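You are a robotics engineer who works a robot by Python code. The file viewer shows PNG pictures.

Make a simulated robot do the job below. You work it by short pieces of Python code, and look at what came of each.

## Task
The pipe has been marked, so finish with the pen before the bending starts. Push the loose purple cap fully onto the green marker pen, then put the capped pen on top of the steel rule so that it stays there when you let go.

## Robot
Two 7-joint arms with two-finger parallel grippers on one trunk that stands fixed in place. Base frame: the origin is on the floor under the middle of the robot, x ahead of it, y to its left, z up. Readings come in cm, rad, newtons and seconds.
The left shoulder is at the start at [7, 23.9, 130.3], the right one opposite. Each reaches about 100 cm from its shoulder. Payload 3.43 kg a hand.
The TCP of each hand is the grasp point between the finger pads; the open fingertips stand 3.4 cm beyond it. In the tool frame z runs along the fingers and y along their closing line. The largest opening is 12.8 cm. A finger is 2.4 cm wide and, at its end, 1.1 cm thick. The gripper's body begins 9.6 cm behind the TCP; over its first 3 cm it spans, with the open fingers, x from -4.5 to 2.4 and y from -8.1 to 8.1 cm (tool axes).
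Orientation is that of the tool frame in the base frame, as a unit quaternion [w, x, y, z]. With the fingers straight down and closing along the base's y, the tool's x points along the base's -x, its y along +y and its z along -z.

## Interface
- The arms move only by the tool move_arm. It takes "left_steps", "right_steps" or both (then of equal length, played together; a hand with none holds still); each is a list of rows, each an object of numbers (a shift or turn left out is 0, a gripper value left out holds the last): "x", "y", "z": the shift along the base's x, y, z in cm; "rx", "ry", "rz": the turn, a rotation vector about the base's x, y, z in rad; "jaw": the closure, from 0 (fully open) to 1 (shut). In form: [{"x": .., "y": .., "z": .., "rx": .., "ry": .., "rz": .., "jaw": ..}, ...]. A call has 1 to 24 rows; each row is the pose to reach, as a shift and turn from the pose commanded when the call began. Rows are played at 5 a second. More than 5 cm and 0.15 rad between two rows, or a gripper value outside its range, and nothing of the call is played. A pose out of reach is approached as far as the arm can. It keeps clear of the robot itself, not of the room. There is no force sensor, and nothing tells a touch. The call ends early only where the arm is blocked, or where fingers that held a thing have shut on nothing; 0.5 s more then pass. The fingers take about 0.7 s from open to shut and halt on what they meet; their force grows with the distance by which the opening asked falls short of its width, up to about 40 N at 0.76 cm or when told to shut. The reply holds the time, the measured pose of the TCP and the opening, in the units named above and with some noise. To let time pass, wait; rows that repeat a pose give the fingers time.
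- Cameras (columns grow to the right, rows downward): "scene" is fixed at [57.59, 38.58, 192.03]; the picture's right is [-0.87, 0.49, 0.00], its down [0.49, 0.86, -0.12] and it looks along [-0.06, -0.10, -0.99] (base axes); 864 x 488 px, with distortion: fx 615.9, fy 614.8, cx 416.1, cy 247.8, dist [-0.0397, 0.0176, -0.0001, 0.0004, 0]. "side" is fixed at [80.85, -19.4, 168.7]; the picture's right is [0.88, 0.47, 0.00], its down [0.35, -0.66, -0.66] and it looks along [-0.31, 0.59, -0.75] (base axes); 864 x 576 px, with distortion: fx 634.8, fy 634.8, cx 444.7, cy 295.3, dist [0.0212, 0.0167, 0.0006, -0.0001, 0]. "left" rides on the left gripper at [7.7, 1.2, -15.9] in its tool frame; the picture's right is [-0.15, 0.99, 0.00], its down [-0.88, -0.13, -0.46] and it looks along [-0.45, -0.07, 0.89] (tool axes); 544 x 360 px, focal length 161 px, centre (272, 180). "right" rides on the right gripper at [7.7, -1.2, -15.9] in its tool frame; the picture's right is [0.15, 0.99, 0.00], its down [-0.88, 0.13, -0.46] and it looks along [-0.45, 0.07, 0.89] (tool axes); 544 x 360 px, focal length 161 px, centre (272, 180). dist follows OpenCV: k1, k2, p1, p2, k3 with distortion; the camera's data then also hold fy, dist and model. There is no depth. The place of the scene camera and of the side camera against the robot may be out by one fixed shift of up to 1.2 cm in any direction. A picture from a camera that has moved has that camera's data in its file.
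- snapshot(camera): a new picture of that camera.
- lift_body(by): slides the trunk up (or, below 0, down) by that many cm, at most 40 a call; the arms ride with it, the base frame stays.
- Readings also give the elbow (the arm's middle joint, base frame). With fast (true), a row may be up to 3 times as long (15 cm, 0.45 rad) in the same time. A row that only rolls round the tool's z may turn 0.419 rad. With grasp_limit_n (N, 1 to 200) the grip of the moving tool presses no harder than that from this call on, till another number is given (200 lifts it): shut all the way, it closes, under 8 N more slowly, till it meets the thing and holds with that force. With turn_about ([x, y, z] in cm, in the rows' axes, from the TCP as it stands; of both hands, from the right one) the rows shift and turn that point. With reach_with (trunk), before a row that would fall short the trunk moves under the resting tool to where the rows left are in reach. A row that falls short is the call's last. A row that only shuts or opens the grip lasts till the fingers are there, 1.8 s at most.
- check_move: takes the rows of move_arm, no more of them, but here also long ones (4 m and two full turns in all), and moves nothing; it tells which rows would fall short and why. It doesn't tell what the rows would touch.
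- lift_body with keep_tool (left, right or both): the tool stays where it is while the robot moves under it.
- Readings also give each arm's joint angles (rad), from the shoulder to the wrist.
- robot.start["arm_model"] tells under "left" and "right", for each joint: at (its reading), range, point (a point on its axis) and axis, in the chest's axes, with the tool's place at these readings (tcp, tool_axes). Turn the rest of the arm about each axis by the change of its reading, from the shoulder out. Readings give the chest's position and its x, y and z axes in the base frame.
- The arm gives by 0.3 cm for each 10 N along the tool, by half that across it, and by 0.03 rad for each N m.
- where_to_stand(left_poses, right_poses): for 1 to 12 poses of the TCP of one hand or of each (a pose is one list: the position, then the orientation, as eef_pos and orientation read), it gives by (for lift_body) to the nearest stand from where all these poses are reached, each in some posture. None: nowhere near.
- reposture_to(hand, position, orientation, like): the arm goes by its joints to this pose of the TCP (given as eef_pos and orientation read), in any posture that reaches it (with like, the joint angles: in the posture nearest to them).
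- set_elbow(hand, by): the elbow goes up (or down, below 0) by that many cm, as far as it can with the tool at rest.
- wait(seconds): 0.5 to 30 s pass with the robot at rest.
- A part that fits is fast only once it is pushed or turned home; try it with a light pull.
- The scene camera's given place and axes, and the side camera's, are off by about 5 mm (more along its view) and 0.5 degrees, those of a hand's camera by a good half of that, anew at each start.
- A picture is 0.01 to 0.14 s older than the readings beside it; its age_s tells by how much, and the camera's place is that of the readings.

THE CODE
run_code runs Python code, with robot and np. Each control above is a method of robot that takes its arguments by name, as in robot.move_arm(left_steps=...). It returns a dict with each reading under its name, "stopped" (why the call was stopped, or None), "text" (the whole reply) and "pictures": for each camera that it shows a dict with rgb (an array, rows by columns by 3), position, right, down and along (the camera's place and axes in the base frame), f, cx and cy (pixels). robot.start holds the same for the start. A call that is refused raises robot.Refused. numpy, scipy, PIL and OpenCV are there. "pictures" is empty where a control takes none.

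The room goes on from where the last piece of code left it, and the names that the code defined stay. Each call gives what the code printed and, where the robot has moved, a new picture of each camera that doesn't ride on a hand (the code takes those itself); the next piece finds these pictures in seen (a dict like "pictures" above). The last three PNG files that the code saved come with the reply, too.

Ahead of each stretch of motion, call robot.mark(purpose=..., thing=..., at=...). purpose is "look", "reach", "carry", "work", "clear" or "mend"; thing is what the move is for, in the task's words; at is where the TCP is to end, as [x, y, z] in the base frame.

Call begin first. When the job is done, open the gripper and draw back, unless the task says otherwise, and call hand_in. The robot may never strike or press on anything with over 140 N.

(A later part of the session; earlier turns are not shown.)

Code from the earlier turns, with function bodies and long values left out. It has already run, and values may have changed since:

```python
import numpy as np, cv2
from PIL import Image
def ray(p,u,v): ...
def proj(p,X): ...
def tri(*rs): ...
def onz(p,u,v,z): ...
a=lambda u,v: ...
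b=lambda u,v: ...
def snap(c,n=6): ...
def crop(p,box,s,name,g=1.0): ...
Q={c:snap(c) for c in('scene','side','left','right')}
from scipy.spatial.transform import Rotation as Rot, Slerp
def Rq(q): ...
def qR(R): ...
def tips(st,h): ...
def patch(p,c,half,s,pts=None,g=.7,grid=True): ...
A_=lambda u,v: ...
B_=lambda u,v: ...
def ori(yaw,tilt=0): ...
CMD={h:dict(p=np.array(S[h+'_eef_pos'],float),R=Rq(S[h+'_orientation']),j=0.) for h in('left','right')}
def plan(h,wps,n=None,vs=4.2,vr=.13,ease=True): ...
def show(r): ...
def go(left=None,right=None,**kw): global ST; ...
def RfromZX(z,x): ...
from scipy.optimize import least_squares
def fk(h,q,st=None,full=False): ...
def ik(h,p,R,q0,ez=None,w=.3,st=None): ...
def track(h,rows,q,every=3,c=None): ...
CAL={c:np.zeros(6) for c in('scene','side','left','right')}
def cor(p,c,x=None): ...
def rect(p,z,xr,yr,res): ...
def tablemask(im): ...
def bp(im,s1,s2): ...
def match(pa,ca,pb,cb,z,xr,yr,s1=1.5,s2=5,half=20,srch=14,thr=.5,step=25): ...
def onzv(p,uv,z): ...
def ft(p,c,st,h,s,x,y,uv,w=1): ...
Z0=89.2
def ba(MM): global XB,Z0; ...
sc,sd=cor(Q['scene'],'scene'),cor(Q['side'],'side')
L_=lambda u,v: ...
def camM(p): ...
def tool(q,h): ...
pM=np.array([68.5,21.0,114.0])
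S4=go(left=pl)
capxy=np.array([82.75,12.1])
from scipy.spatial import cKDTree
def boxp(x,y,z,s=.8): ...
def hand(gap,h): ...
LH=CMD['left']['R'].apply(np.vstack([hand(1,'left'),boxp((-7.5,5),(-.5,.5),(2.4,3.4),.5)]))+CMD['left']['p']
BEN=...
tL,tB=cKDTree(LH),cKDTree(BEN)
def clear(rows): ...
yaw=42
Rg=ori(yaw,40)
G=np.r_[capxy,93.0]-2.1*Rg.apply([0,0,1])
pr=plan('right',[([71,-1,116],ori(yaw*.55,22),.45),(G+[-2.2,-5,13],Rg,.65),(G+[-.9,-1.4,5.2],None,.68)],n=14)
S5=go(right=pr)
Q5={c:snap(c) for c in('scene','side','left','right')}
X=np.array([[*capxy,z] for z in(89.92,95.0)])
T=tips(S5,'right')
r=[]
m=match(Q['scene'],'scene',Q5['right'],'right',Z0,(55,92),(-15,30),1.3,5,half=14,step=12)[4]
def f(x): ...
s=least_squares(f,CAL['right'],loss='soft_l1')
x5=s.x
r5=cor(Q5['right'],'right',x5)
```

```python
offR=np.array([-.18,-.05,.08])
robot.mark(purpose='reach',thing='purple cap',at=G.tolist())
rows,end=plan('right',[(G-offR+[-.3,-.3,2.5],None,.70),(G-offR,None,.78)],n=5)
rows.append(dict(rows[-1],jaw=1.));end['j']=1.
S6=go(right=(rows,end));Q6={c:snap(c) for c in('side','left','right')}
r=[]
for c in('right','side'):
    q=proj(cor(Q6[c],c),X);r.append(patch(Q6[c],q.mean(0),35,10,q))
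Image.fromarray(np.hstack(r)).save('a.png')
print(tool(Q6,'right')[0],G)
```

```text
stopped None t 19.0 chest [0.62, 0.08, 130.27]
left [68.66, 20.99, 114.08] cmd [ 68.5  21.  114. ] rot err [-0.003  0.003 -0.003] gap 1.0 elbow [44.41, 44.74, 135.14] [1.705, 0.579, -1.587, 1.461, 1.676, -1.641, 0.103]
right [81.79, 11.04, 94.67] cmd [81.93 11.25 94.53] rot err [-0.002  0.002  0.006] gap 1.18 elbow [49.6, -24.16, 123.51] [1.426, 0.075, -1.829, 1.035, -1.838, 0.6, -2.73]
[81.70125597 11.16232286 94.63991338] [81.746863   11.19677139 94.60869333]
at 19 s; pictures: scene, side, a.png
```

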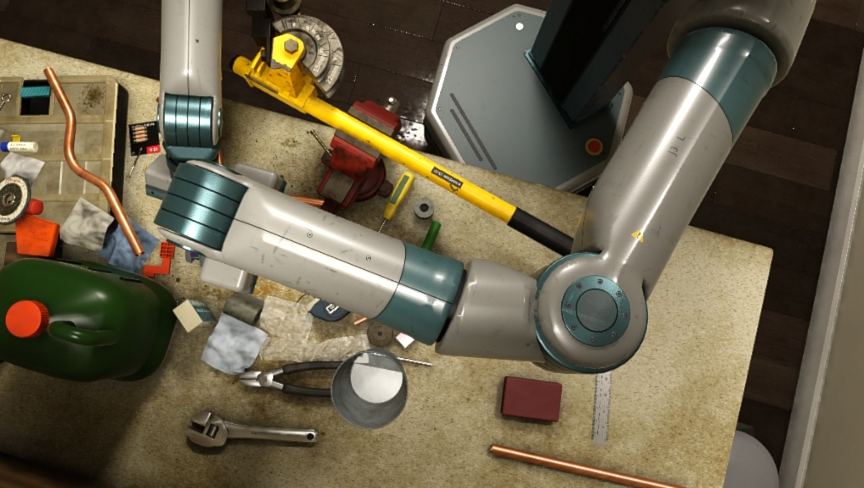

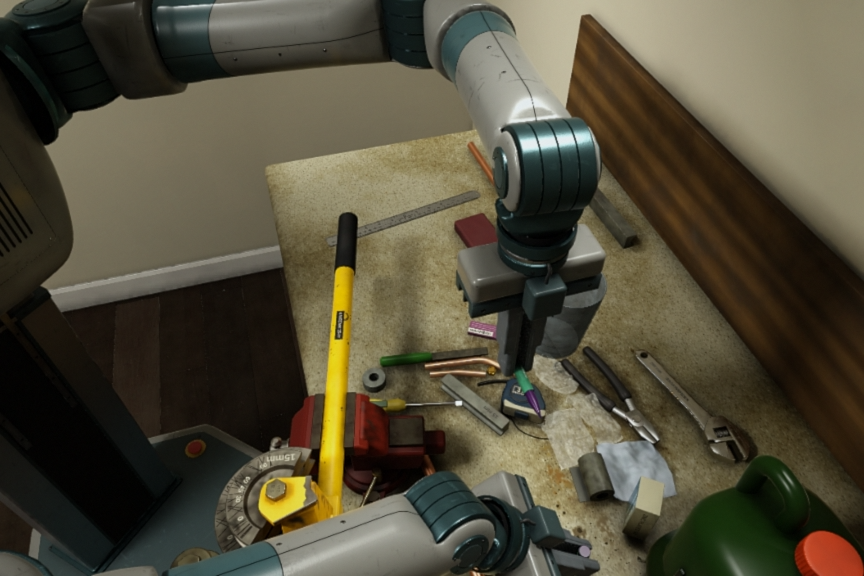

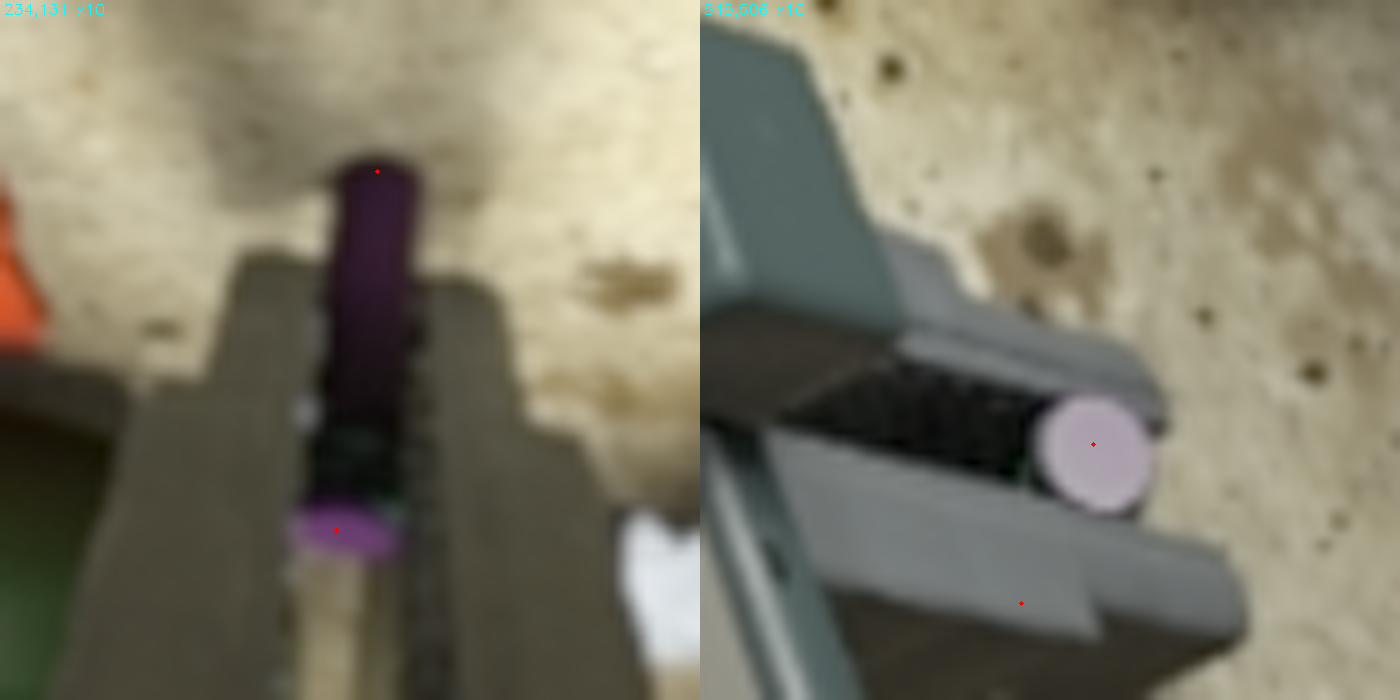

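```python
o_t=Rg.inv().apply([0,0,-1]);mouth_t=np.array([0,0,2.1])+3.08*o_t;top_t=np.array([0,0,2.1])-2*o_t
tip_t=np.array([-7.35,0,2.93]);joint_t=np.array([-4.1,0,2.93]);butt_t=np.array([4.8,0,2.93])
def mate(pl_,psi,phi,gap=1.):
    RL=ori(psi);d=RL.apply([-1,0,0]);n=np.array([-d[1],d[0],0])
    w=np.sin(np.radians(phi))*n+np.cos(np.radians(phi))*np.array([0,0,-1])
    Rm=RfromZX(-d*o_t[2]+w*o_t[0],-d);return pl_+RL.apply(tip_t)+gap*d-Rm.apply(mouth_t),Rm,d
c=CMD['right']['p']
for psi in(-44.5,-60):
  for phi in(45,60):
    pm,Rm,d=mate(pM,psi,phi);sl=Slerp([0,1],Rot.concatenate([Rg,Rm]))
    pr=plan('right',[(c+[0,-.6,3],None,None),(np.array([80.5,8.5,104]),sl(.4),None),(pm+2.5*d+[0,0,-1],sl(.8),None),(pm,Rm,None)])
    print(psi,phi,pm.round(1),len(pr[0]),robot.check_move(right_steps=pr[0])['text']);clear(pr[0]);track('right',pr[0],np.array(S6['right_joint angles']),4)
```

```text
-44.5 45 [ 77.1  11.2 112. ] 18 right hand would fall short: row 15 (row 15: the arm is stretched; short by 0.8 cm and 0.122 rad; another posture of the arm reaches the last pose; with reach_with the robot looks for a place from which the rows are in reach)
[(4.5, 2.2), (3.6, 2.3), (2.6, 3.6), (2.7, 5.0), (3.9, 6.1), (5.0, 7.2), (6.2, 8.3), (7.4, 9.3), (7.9, 10.7), (7.1, 12.3), (6.6, 13.0), (5.5, 13.9), (4.7, 14.4), (4.2, 13.8), (3.4, 13.1), (2.8, 12.6), (2.3, 12.2), (2.2, 12.1)]
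0 [81.9 11.1 95.1] [ 1.42  0.06 -1.82  1.   -1.82  0.6  -2.75] 0.0 el [ 50. -24. 123.] wr [ 71.   1. 113.]
4 [ 81.5   9.3 101.1] [ 1.46  0.1  -1.66  0.95 -1.5   0.82 -2.87] 0.0 el [ 50. -25. 125.] wr [ 74.  -2. 120.]
8 [ 80.2   8.5 105.3] [ 1.46  0.05 -1.48  0.68 -1.18  1.13 -2.87] 0.0 el [ 50. -23. 126.] wr [ 79.  -6. 124.]
12 [ 79.1   9.3 110.7] [ 1.49 -0.13 -1.32  0.18 -0.97  1.46 -2.8 ] 0.24 el [ 49. -15. 128.] wr [ 82.  -9. 126.]
16 [ 77.2  11.1 112. ] [ 1.45 -0.12 -1.23  0.17 -0.85  1.51 -2.54] 0.33 el [ 49. -16. 126.] wr [ 82.  -9. 123.]
17 [ 77.1  11.2 112. ] [ 1.45 -0.12 -1.23  0.17 -0.85  1.51 -2.53] 0.3 el [ 49. -16. 126.] wr [ 82.  -9. 123.]
-44.5 60 [ 77.   11.  111.7] 18 every row is in reach
[(4.6, 2.2), (3.7, 2.3), (2.8, 3.4), (2.9, 4.7), (4.2, 5.6), (5.6, 6.5), (7.0, 7.5), (8.2, 8.3), (7.9, 9.2), (7.1, 10.3), (6.5, 11.4), (5.4, 12.1), (4.7, 12.3), (4.1, 12.3), (3.4, 11.8), (2.8, 11.0), (2.3, 10.5), (2.2, 10.3)]
0 [81.9 11.1 95.1] [ 1.42  0.06 -1.82  1.   -1.82  0.6  -2.75] 0.0 el [ 50. -24. 123.] wr [ 71.   1. 113.]
4 [ 81.5   9.3 101. ] [ 1.45  0.12 -1.64  0.97 -1.49  0.79 -2.92] 0.0 el [ 50. -26. 125.] wr [ 74.  -3. 120.]
8 [ 80.2   8.5 105.3] [ 1.42  0.11 -1.43  0.76 -1.16  1.05 -2.97] 0.0 el [ 50. -25. 124.] wr [ 78.  -8. 122.]
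12 [ 79.    9.2 110.4] [ 1.41  0.04 -1.28  0.53 -0.92  1.28 -2.85] 0.0 el [ 50. -23. 124.] wr [ 81. -11. 123.]
16 [ 77.1  10.9 111.7] [ 1.34  0.05 -1.19  0.54 -0.78  1.29 -2.66] 0.0 el [ 49. -23. 121.] wr [ 81. -11. 120.]
17 [ 77.   11.  111.7] [ 1.33  0.05 -1.19  0.55 -0.77  1.29 -2.65] 0.0 el [ 49. -23. 121.] wr [ 81. -11. 119.]
-60 45 [ 74.2   9.2 112. ] 19 every row is in reach
[(4.6, 2.2), (3.7, 2.3), (2.7, 3.3), (2.5, 4.6), (3.5, 5.5), (4.5, 6.2), (5.5, 6.8), (6.6, 7.3), (8.1, 8.2), (7.4, 9.2), (6.8, 8.8), (5.9, 8.9), (5.1, 9.4), (4.7, 9.3), (4.3, 8.9), (3.6, 8.7), (2.9, 8.5), (2.6, 8.3), (2.4, 8.3)]
0 [81.9 11.1 95.1] [ 1.42  0.06 -1.82  1.   -1.82  0.6  -2.75] 0.0 el [ 50. -24. 123.] wr [ 71.   1. 113.]
4 [ 81.6   9.6 100.9] [ 1.46  0.11 -1.68  1.   -1.56  0.76 -2.78] 0.0 el [ 50. -26. 125.] wr [ 73.  -2. 120.]
8 [ 80.2   8.3 104.7] [ 1.45  0.15 -1.52  0.92 -1.28  0.94 -2.67] 0.0 el [ 50. -27. 125.] wr [ 76.  -6. 123.]
12 [ 76.4   7.2 110.1] [ 1.44  0.26 -1.44  1.05 -1.08  0.99 -2.33] 0.0 el [ 49. -32. 125.] wr [ 75. -11. 125.]
16 [ 74.4   8.7 112. ] [ 1.38  0.3  -1.38  1.12 -0.92  0.91 -2.04] 0.0 el [ 48. -34. 123.] wr [ 74. -12. 123.]
18 [ 74.2   9.2 112. ] [ 1.37  0.3  -1.37  1.13 -0.9   0.89 -2.  ] 0.0 el [ 48. -34. 122.] wr [ 74. -12. 123.]
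-60 60 [ 74.    9.1 111.7] 18 every row is in reach
[(4.5, 2.2), (3.6, 2.3), (2.8, 3.3), (2.9, 4.4), (4.1, 5.2), (5.4, 5.7), (6.6, 6.2), (7.9, 6.5), (7.9, 6.9), (7.1, 7.7), (6.3, 7.4), (5.2, 6.7), (4.7, 6.4), (4.5, 6.5), (3.8, 6.4), (3.1, 5.9), (2.7, 5.8), (2.6, 5.8)]
0 [81.9 11.1 95.1] [ 1.42  0.06 -1.82  1.   -1.82  0.6  -2.75] 0.0 el [ 50. -24. 123.] wr [ 71.   1. 113.]
4 [ 81.6   9.5 101.1] [ 1.45  0.14 -1.66  1.01 -1.54  0.73 -2.83] 0.0 el [ 50. -27. 125.] wr [ 73.  -3. 119.]
8 [ 79.9   8.2 105.3] [ 1.4   0.21 -1.47  0.99 -1.24  0.86 -2.75] 0.0 el [ 49. -30. 123.] wr [ 75.  -8. 122.]
12 [ 75.6   7.  110.4] [ 1.35  0.34 -1.37  1.18 -1.04  0.84 -2.44] 0.0 el [ 48. -35. 122.] wr [ 73. -13. 122.]
16 [ 74.    9.  111.7] [ 1.27  0.36 -1.31  1.24 -0.9   0.73 -2.25] 0.0 el [ 47. -36. 119.] wr [ 72. -13. 120.]
17 [ 74.    9.1 111.7] [ 1.27  0.35 -1.3   1.24 -0.9   0.73 -2.24] 0.0 el [ 47. -36. 119.] wr [ 72. -13. 119.]
at 19 s; pictures: scene, side
```

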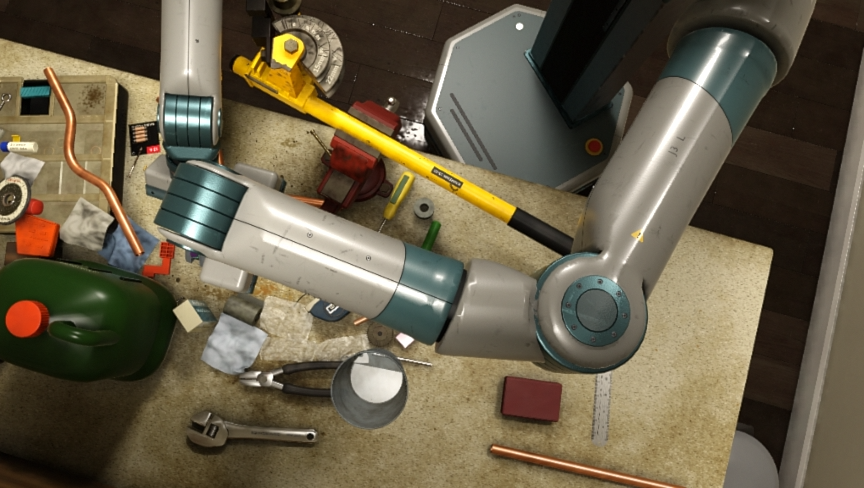

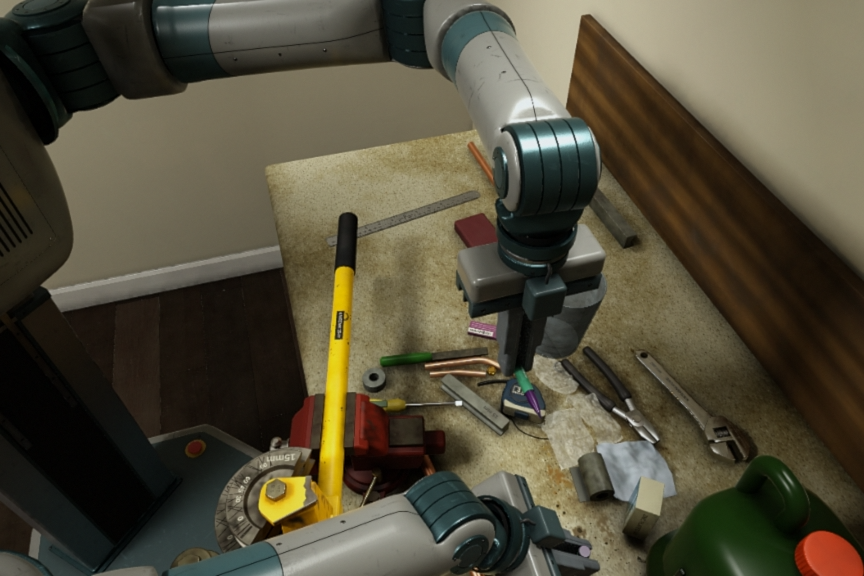

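```python
psi,phi=-57,55;pM2=np.array([68.2,22.5,116.]);offL=np.array([.12,-.03,.08])
pm,Rm,d=mate(pM2+offL,psi,phi,1.0);pm=pm-offR;sl=Slerp([0,1],Rot.concatenate([Rg,Rm]));c=CMD['right']['p']
pr=plan('right',[(c+[0,-.8,3],None,None),(np.array([80.3,8.5,105]),sl(.4),None),(pm+2.2*d+[0,0,-1],sl(.8),None),(pm,Rm,None)],n=18)
pl=plan('left',[(pM2,ori(psi),None)],n=18)
penp=boxp((-7.4,4.8),(-.5,.5),(2.4,3.4),.5);capp=np.linspace(top_t,mouth_t,12)
def place(h,r,Xs):
    c=CMD[h];return (Rot.from_rotvec([r['rx'],r['ry'],r['rz']])*c['R']).apply(Xs)+c['p']+[r['x'],r['y'],r['z']]
cl=[round(float(cKDTree(place('left',x,np.vstack([hand(1,'left'),penp]))).query(place('right',y,np.vstack([hand(1.2,'right'),capp])))[0].min()),1) for x,y in zip(pl[0],pr[0])]
ck=robot.check_move(left_steps=pl[0],right_steps=pr[0])['text'];print(cl,ck)
assert 'every row' in ck and min(cl[:12])>2
robot.mark(purpose='carry',thing='purple cap',at=pm.tolist())
S7=go(left=pl,right=pr);Q7={c:snap(c,3) for c in('scene','side','left','right')}
def parts(st):
    return np.vstack([Rq(st['left_orientation']).apply([butt_t,joint_t,tip_t])+st['left_eef_pos'],Rq(st['right_orientation']).apply([mouth_t,top_t])+st['right_eef_pos']])
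X=parts(S7);print(X.round(2))
for c,n,hf in(('right','a.png',50),('side','b.png',60)):
    q=proj(cor(Q7[c],c),X);Image.fromarray(patch(Q7[c],q[2],hf,10,q)).save(n)
q=proj(cor(Q7['left'],'left'),X);Image.fromarray(patch(Q7['left'],q[1],60,6,q)).save('c.png')
```

```text
[4.6, 3.8, 3.0, 3.3, 4.6, 5.8, 6.9, 8.0, 8.2, 7.2, 6.2, 5.0, 4.1, 3.1, 2.2, 1.6, 1.2, 1.1] every row is in reach
stopped None t 22.9 chest [0.62, 0.05, 130.27]
left [68.31, 22.53, 115.96] cmd [ 68.2  22.5 116. ] rot err [-0.003 -0.001  0.005] gap 1.0 elbow [43.45, 45.75, 136.26] [1.735, 0.613, -1.58, 1.475, 1.695, -1.665, -0.124]
right [74.38, 10.75, 113.95] cmd [ 74.67  10.98 113.84] rot err [0.005 0.001 0.002] gap 1.18 elbow [47.88, -33.83, 121.52] [1.344, 0.302, -1.33, 1.154, -0.85, 0.838, -2.192]
[[ 65.68  26.53 113.02]
 [ 70.56  19.09 113.04]
 [ 72.35  16.38 113.05]
 [ 72.74  15.28 113.2 ]
 [ 75.52  11.03 113.18]]
at 23 s; pictures: scene, side, a.png, b.png, c.png
```

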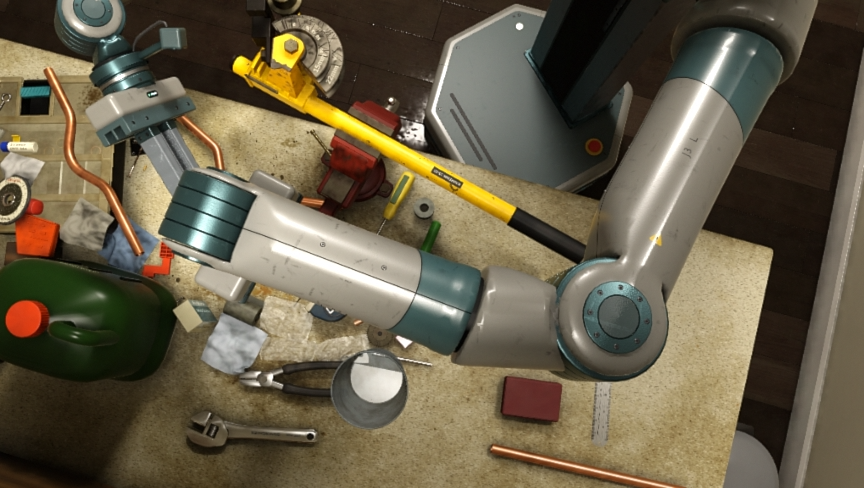

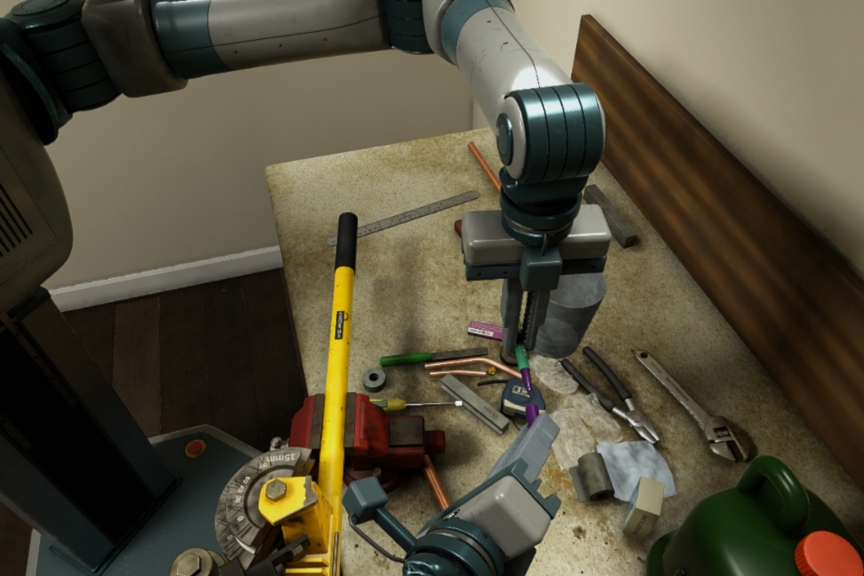

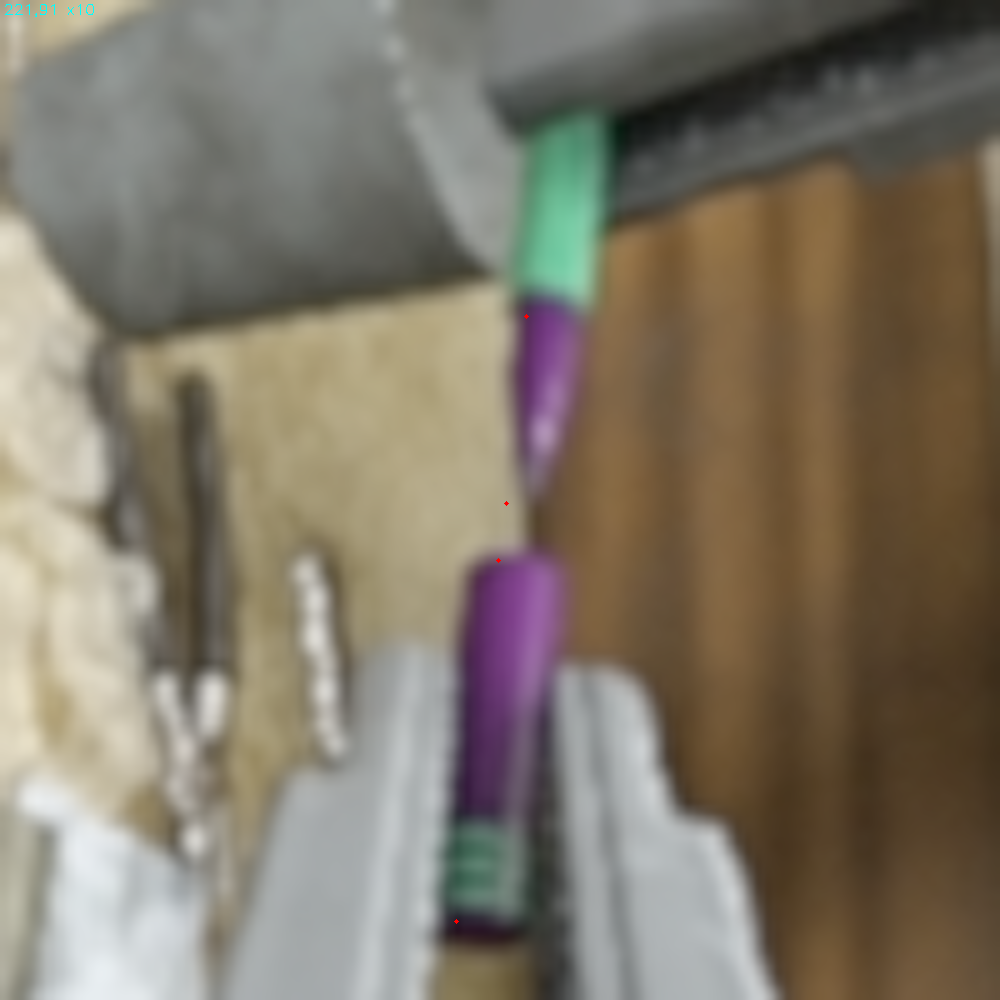

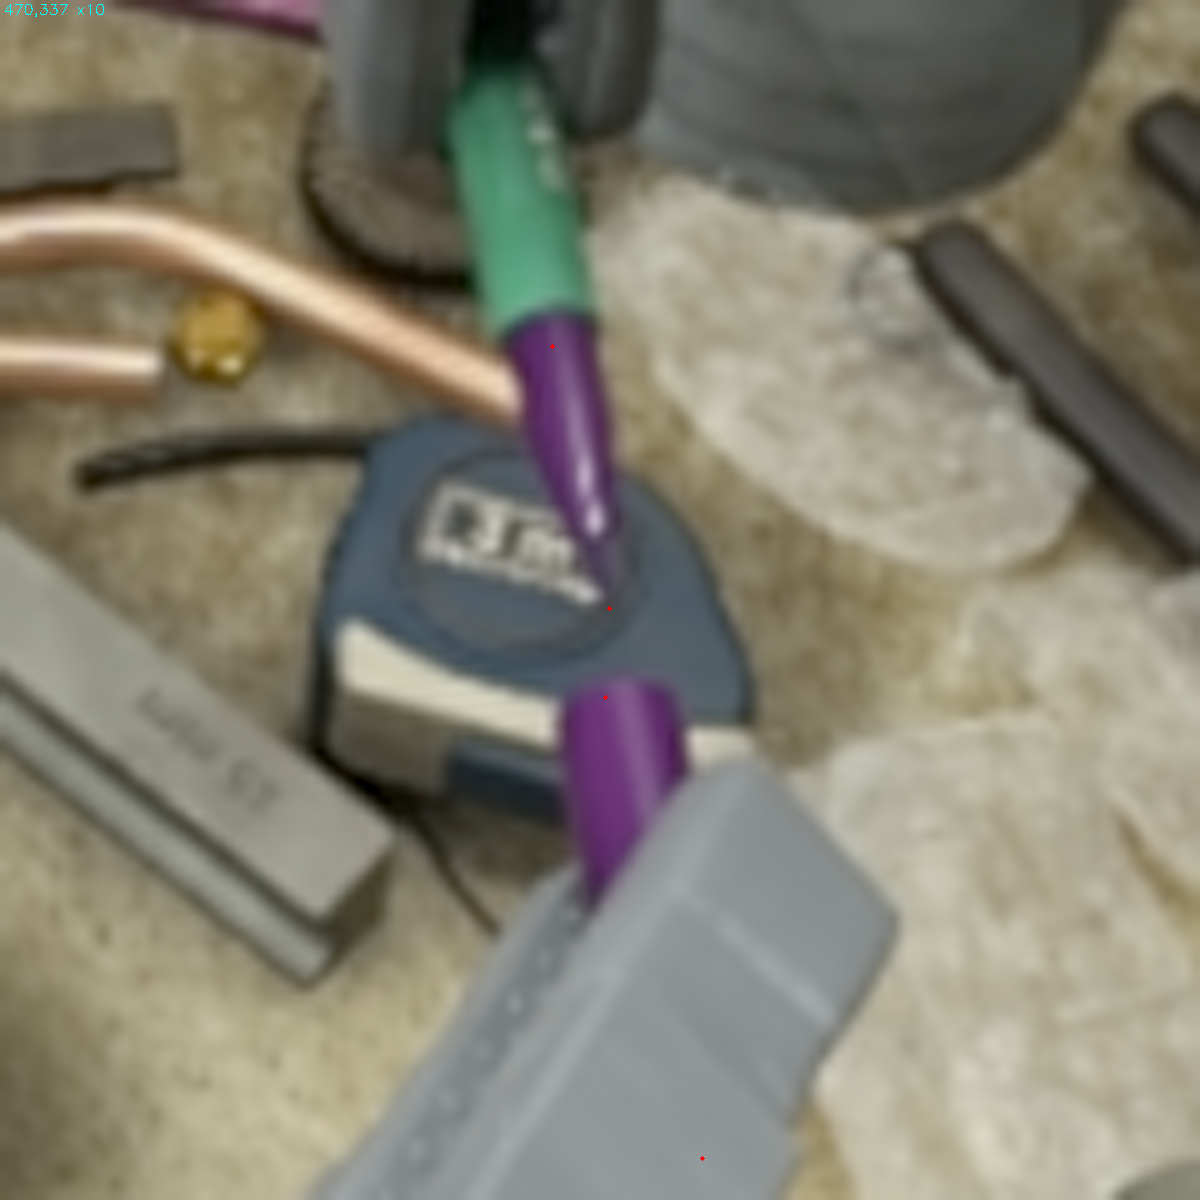

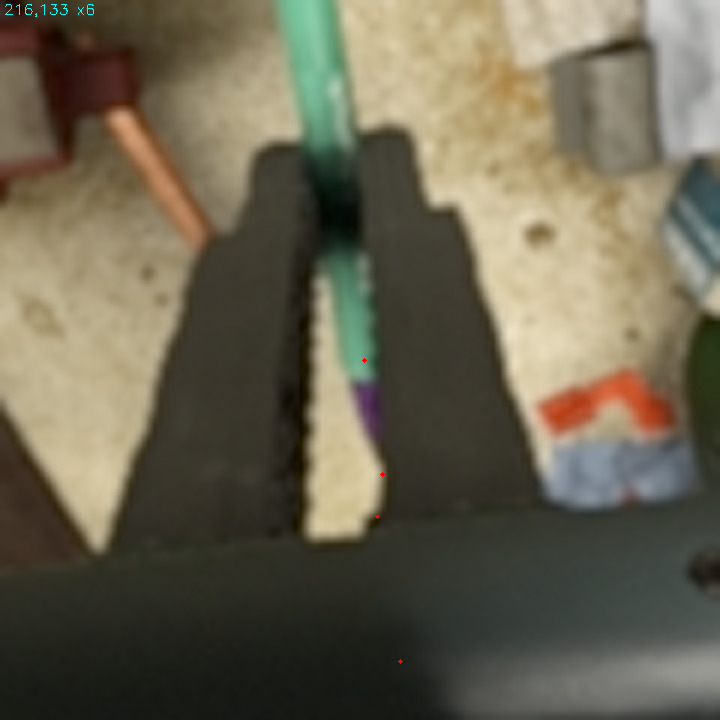

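```python
def strip(p,A,dv,s0,s1,res=.02,w=1.2):
    ss=np.arange(s0,s1,res);ts=np.arange(-w,w+1e-6,res)
    e=np.cross(dv,A-p['position']);e/=np.linalg.norm(e)
    Xs=A+ss[None,:,None]*dv+ts[:,None,None]*e
    uv=proj(p,Xs.reshape(-1,3)).reshape(len(ts),len(ss),2).astype(np.float32)
    return cv2.remap(np.asarray(p['rgb'],np.float32),uv[...,0],uv[...,1],cv2.INTER_CUBIC),ss,ts,e
def edges(I,ss,ts,s,hw=.12):
    m=cv2.GaussianBlur(I,(0,0),2)[:,np.abs(ss-s)<hw].mean(1);g=np.linalg.norm(np.gradient(m,axis=0),axis=1);o=[]
    for sg in(-1,1):
        k=np.where((sg*ts>.12)&(sg*ts<1.0))[0];i=k[g[k].argmax()];j=slice(i-5,i+6);o.append((g[j]**2*ts[j]).sum()/(g[j]**2).sum())
    return o
ims=[]
for c in('right','side'):
    I,ss,ts,e=strip(cor(Q7[c],c),X[2],d,-7,7);print(c,e.round(2))
    for s in(-5.5,-5,-4.5,-4,-3.6,-2.8,-2.4,-2,1.3,1.5,1.7,1.9,2.2,2.5,2.8):
        o=edges(I,ss,ts,s);print(' ',s,np.round(o,2),'c',round(np.mean(o),3),'w',round(o[1]-o[0],2))
    I=np.clip(I,0,255);I[::25,::6]=(255,255,0);ims.append(cv2.resize(I,None,fx=2,fy=2))
Image.fromarray(np.vstack(ims).astype(np.uint8)).save('a.png')
```

```text
right [0.45 0.29 0.84]
  -5.5 [-0.34  0.89] c 0.277 w 1.23
  -5 [-0.32  0.84] c 0.262 w 1.16
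  -4.5 [-1.02  0.86] c -0.082 w 1.88
  -4 [-0.67  0.88] c 0.101 w 1.55
  -3.6 [-0.25  0.9 ] c 0.322 w 1.15
  -2.8 [-0.15  0.15] c -0.0 w 0.3
  -2.4 [-0.19  0.74] c 0.272 w 0.93
  -2 [-0.18  0.33] c 0.075 w 0.5
  1.3 [-0.42  0.77] c 0.173 w 1.19
  1.5 [-0.42  0.78] c 0.181 w 1.21
  1.7 [-0.41  0.8 ] c 0.197 w 1.22
  1.9 [-0.45  0.83] c 0.185 w 1.28
  2.2 [-0.46  0.73] c 0.136 w 1.18
  2.5 [-0.42  0.92] c 0.251 w 1.35
  2.8 [-0.38  0.93] c 0.271 w 1.31
side [0.82 0.53 0.22]
  -5.5 [-0.62  0.44] c -0.089 w 1.07
  -5 [-0.58  0.71] c 0.064 w 1.3
  -4.5 [-0.6   0.56] c -0.022 w 1.16
  -4 [-0.61  0.55] c -0.032 w 1.16
  -3.6 [-1.02  0.52] c -0.249 w 1.54
  -2.8 [-0.48  0.44] c -0.017 w 0.92
  -2.4 [-0.48  0.17] c -0.153 w 0.65
  -2 [-0.09  0.16] c 0.034 w 0.25
  1.3 [-0.78  0.13] c -0.326 w 0.91
  1.5 [-0.77  0.49] c -0.14 w 1.26
  1.7 [-0.14  0.49] c 0.173 w 0.63
  1.9 [-0.9   0.48] c -0.21 w 1.38
  2.2 [-0.83  0.3 ] c -0.265 w 1.14
  2.5 [-0.12  0.1 ] c -0.013 w 0.22
  2.8 [-0.26  0.53] c 0.133 w 0.79
at 23 s; pictures: a.png
```

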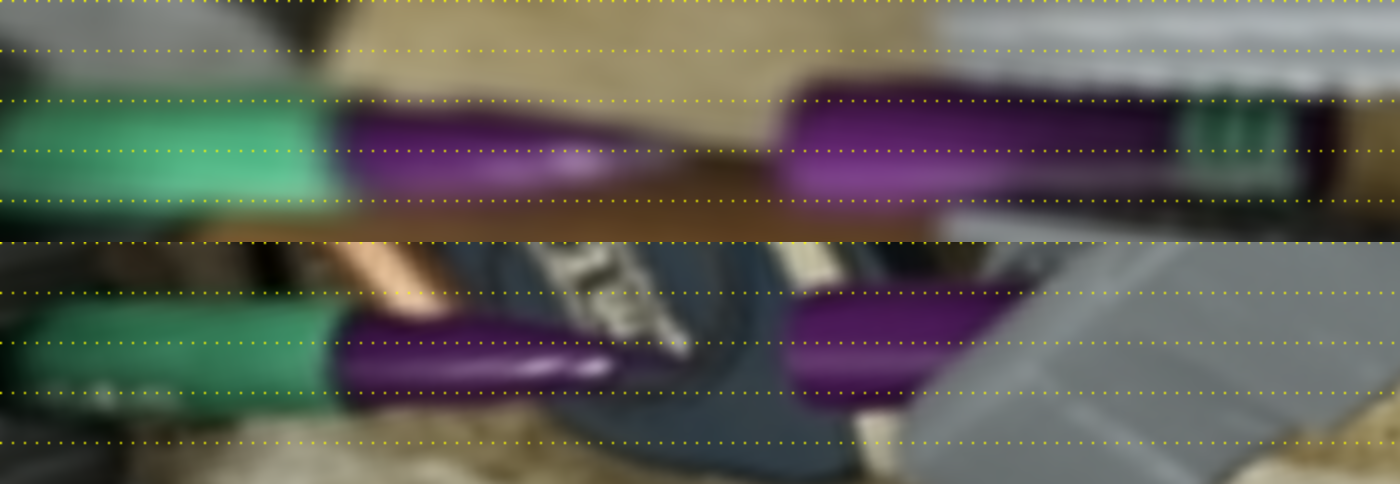

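```python
base=CMD['right']['p']+[.10,.066,.054];A0=X[2].copy()
robot.mark(purpose='work',thing='purple cap onto green marker pen',at=(base-4.5*d).tolist())
pr=plan('right',[(base-.7*d,None,None),(base-3.6*d,None,None)],n=6)
S8=go(right=pr);Q8={c:snap(c,2) for c in('side','left','right')}
def strips(Qs,name='a.png'):
    ims=[]
    for c in('right','side'):
      for q in Qs:
        I,ss,ts,e=strip(cor(q[c],c),A0,d,-8,6);I=255*(np.clip(I,0,255)/255)**.8;I[::25,::10]=(255,255,0);I[::4,::50]=(255,255,255);ims.append(cv2.resize(I,None,fx=2,fy=2))
    Image.fromarray(np.vstack(ims).astype(np.uint8)).save(name)
    Image.fromarray(np.hstack([crop(q['right'],(245,110,295,200),8,None,.8) for q in Qs]+[crop(q['left'],(250,118,296,208),8,None,.8) for q in Qs])).save('b.png')
strips([Q7,Q8]);print(parts(S8).round(2))
```

```text
stopped None t 24.8 chest [0.62, 0.05, 130.28]
left [68.3, 22.56, 115.98] cmd [ 68.2  22.5 116. ] rot err [-0.004  0.     0.   ] gap 1.0 elbow [43.64, 46.24, 136.18] [1.735, 0.614, -1.578, 1.475, 1.695, -1.665, -0.127]
right [72.49, 13.92, 113.96] cmd [ 72.81  14.07 113.9 ] rot err [ 0.003  0.001 -0.002] gap 1.18 elbow [48.35, -32.93, 121.99] [1.353, 0.281, -1.365, 1.22, -0.89, 0.757, -2.115]
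[[ 65.68  26.57 113.03]
 [ 70.53  19.11 113.07]
 [ 72.31  16.38 113.08]
 [ 70.87  18.46 113.2 ]
 [ 73.63  14.19 113.19]]
at 25 s; pictures: scene, side, a.png, b.png
```

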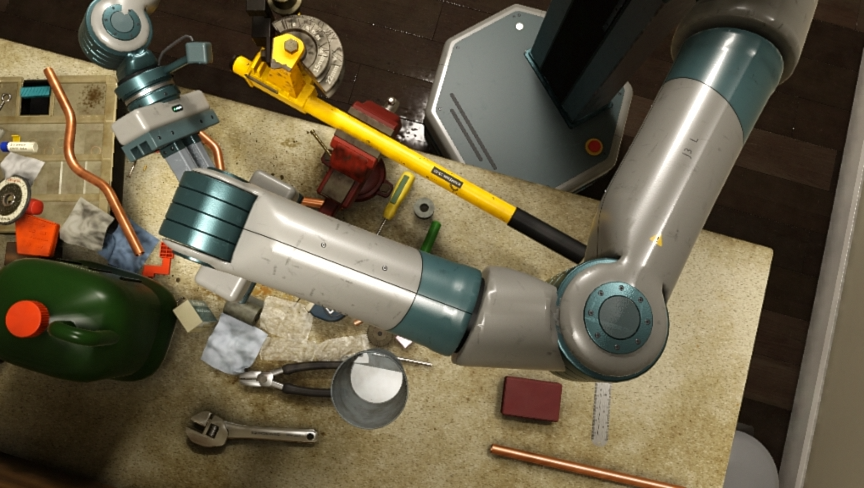

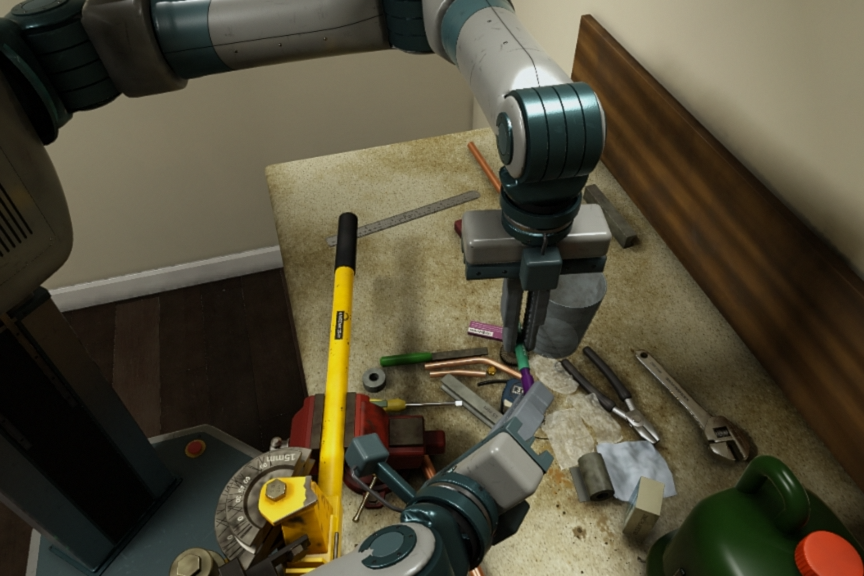

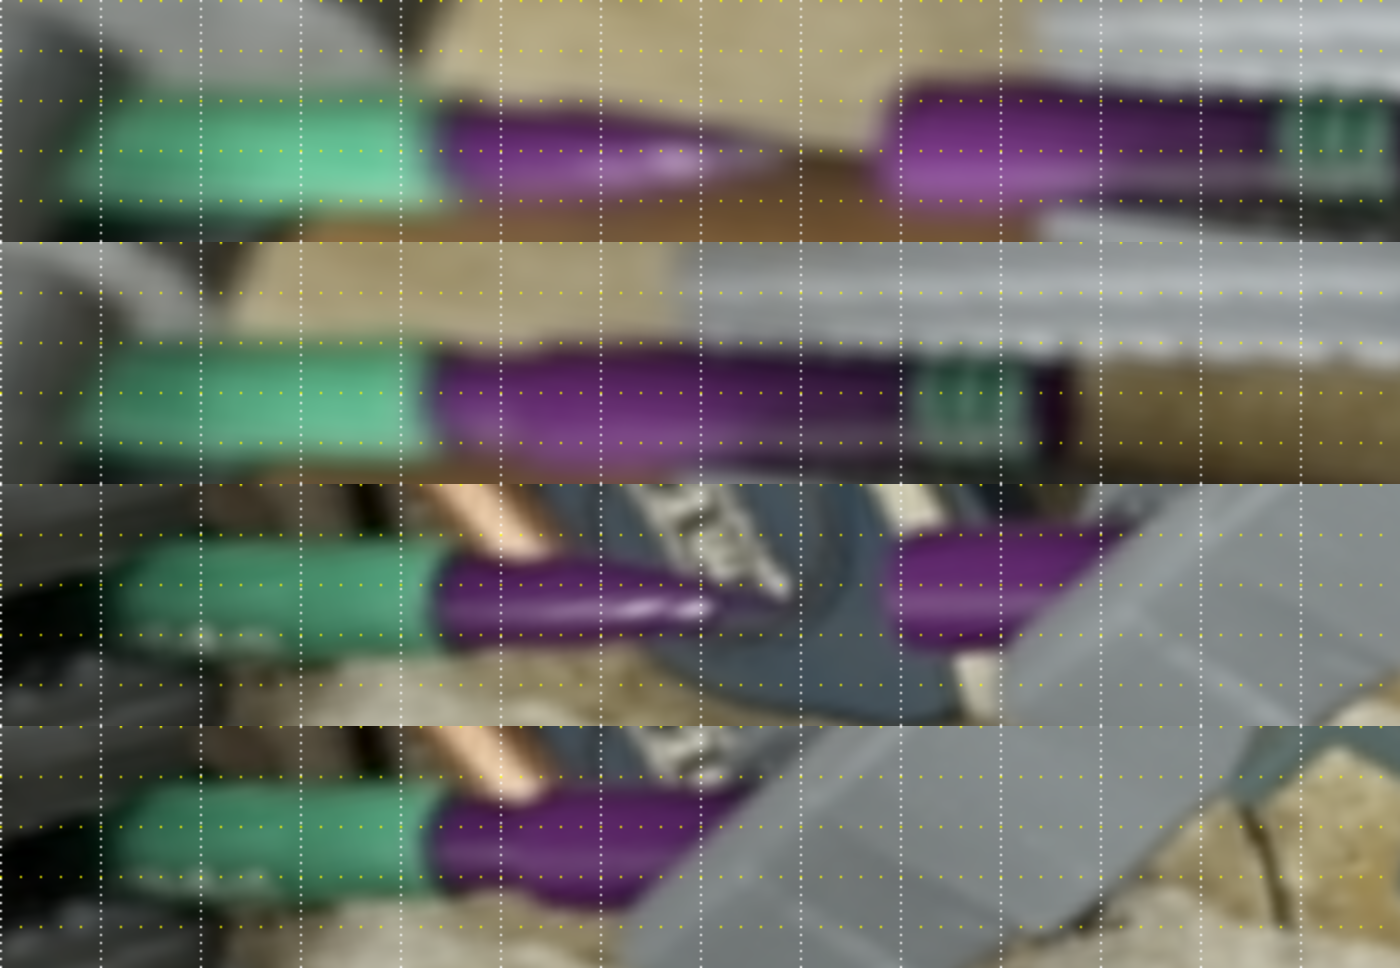

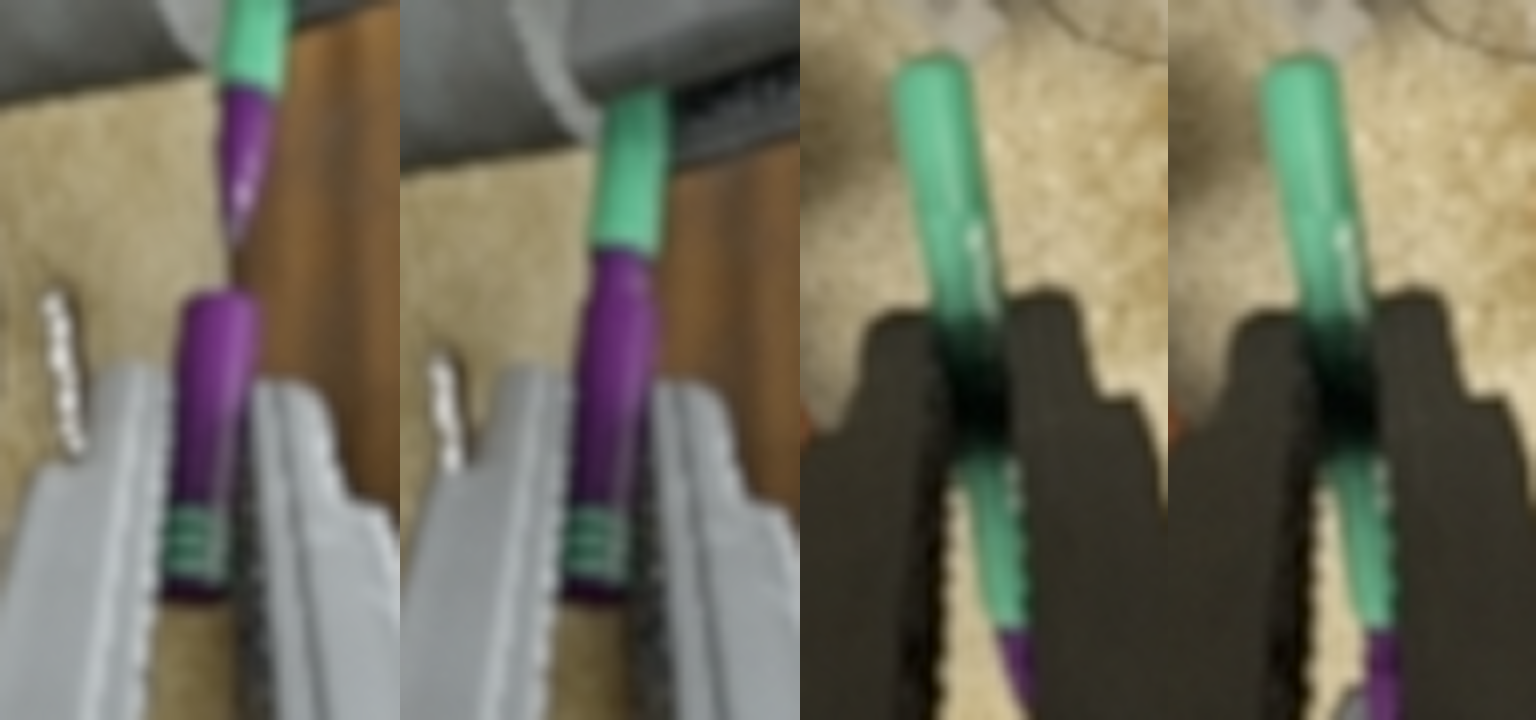

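```python
robot.mark(purpose='work',thing='purple cap onto green marker pen',at=(base-5.5*d).tolist())
pr=plan('right',[(base-5.5*d,None,None)],n=5)
S9=go(right=pr);Q9={c:snap(c,2) for c in('side','left','right')}
strips([Q8,Q9]);print(parts(S9).round(2))
```

```text
stopped None t 26.1 chest [0.61, 0.05, 130.28]
left [68.09, 22.9, 115.9] cmd [ 68.2  22.5 116. ] rot err [0.005 0.004 0.   ] gap 1.0 elbow [43.28, 45.89, 136.42] [1.737, 0.614, -1.581, 1.475, 1.695, -1.672, -0.129]
right [71.77, 14.88, 113.89] cmd [ 71.78  15.66 113.9 ] rot err [-0.004 -0.003 -0.011] gap 1.18 elbow [48.36, -32.64, 121.88] [1.358, 0.279, -1.384, 1.255, -0.915, 0.714, -2.073]
[[ 65.46  26.94 113.  ]
 [ 70.31  19.48 112.94]
 [ 72.08  16.75 112.92]
 [ 70.2   19.43 113.09]
 [ 72.92  15.14 113.12]]
at 26 s; pictures: scene, side, a.png, b.png
```

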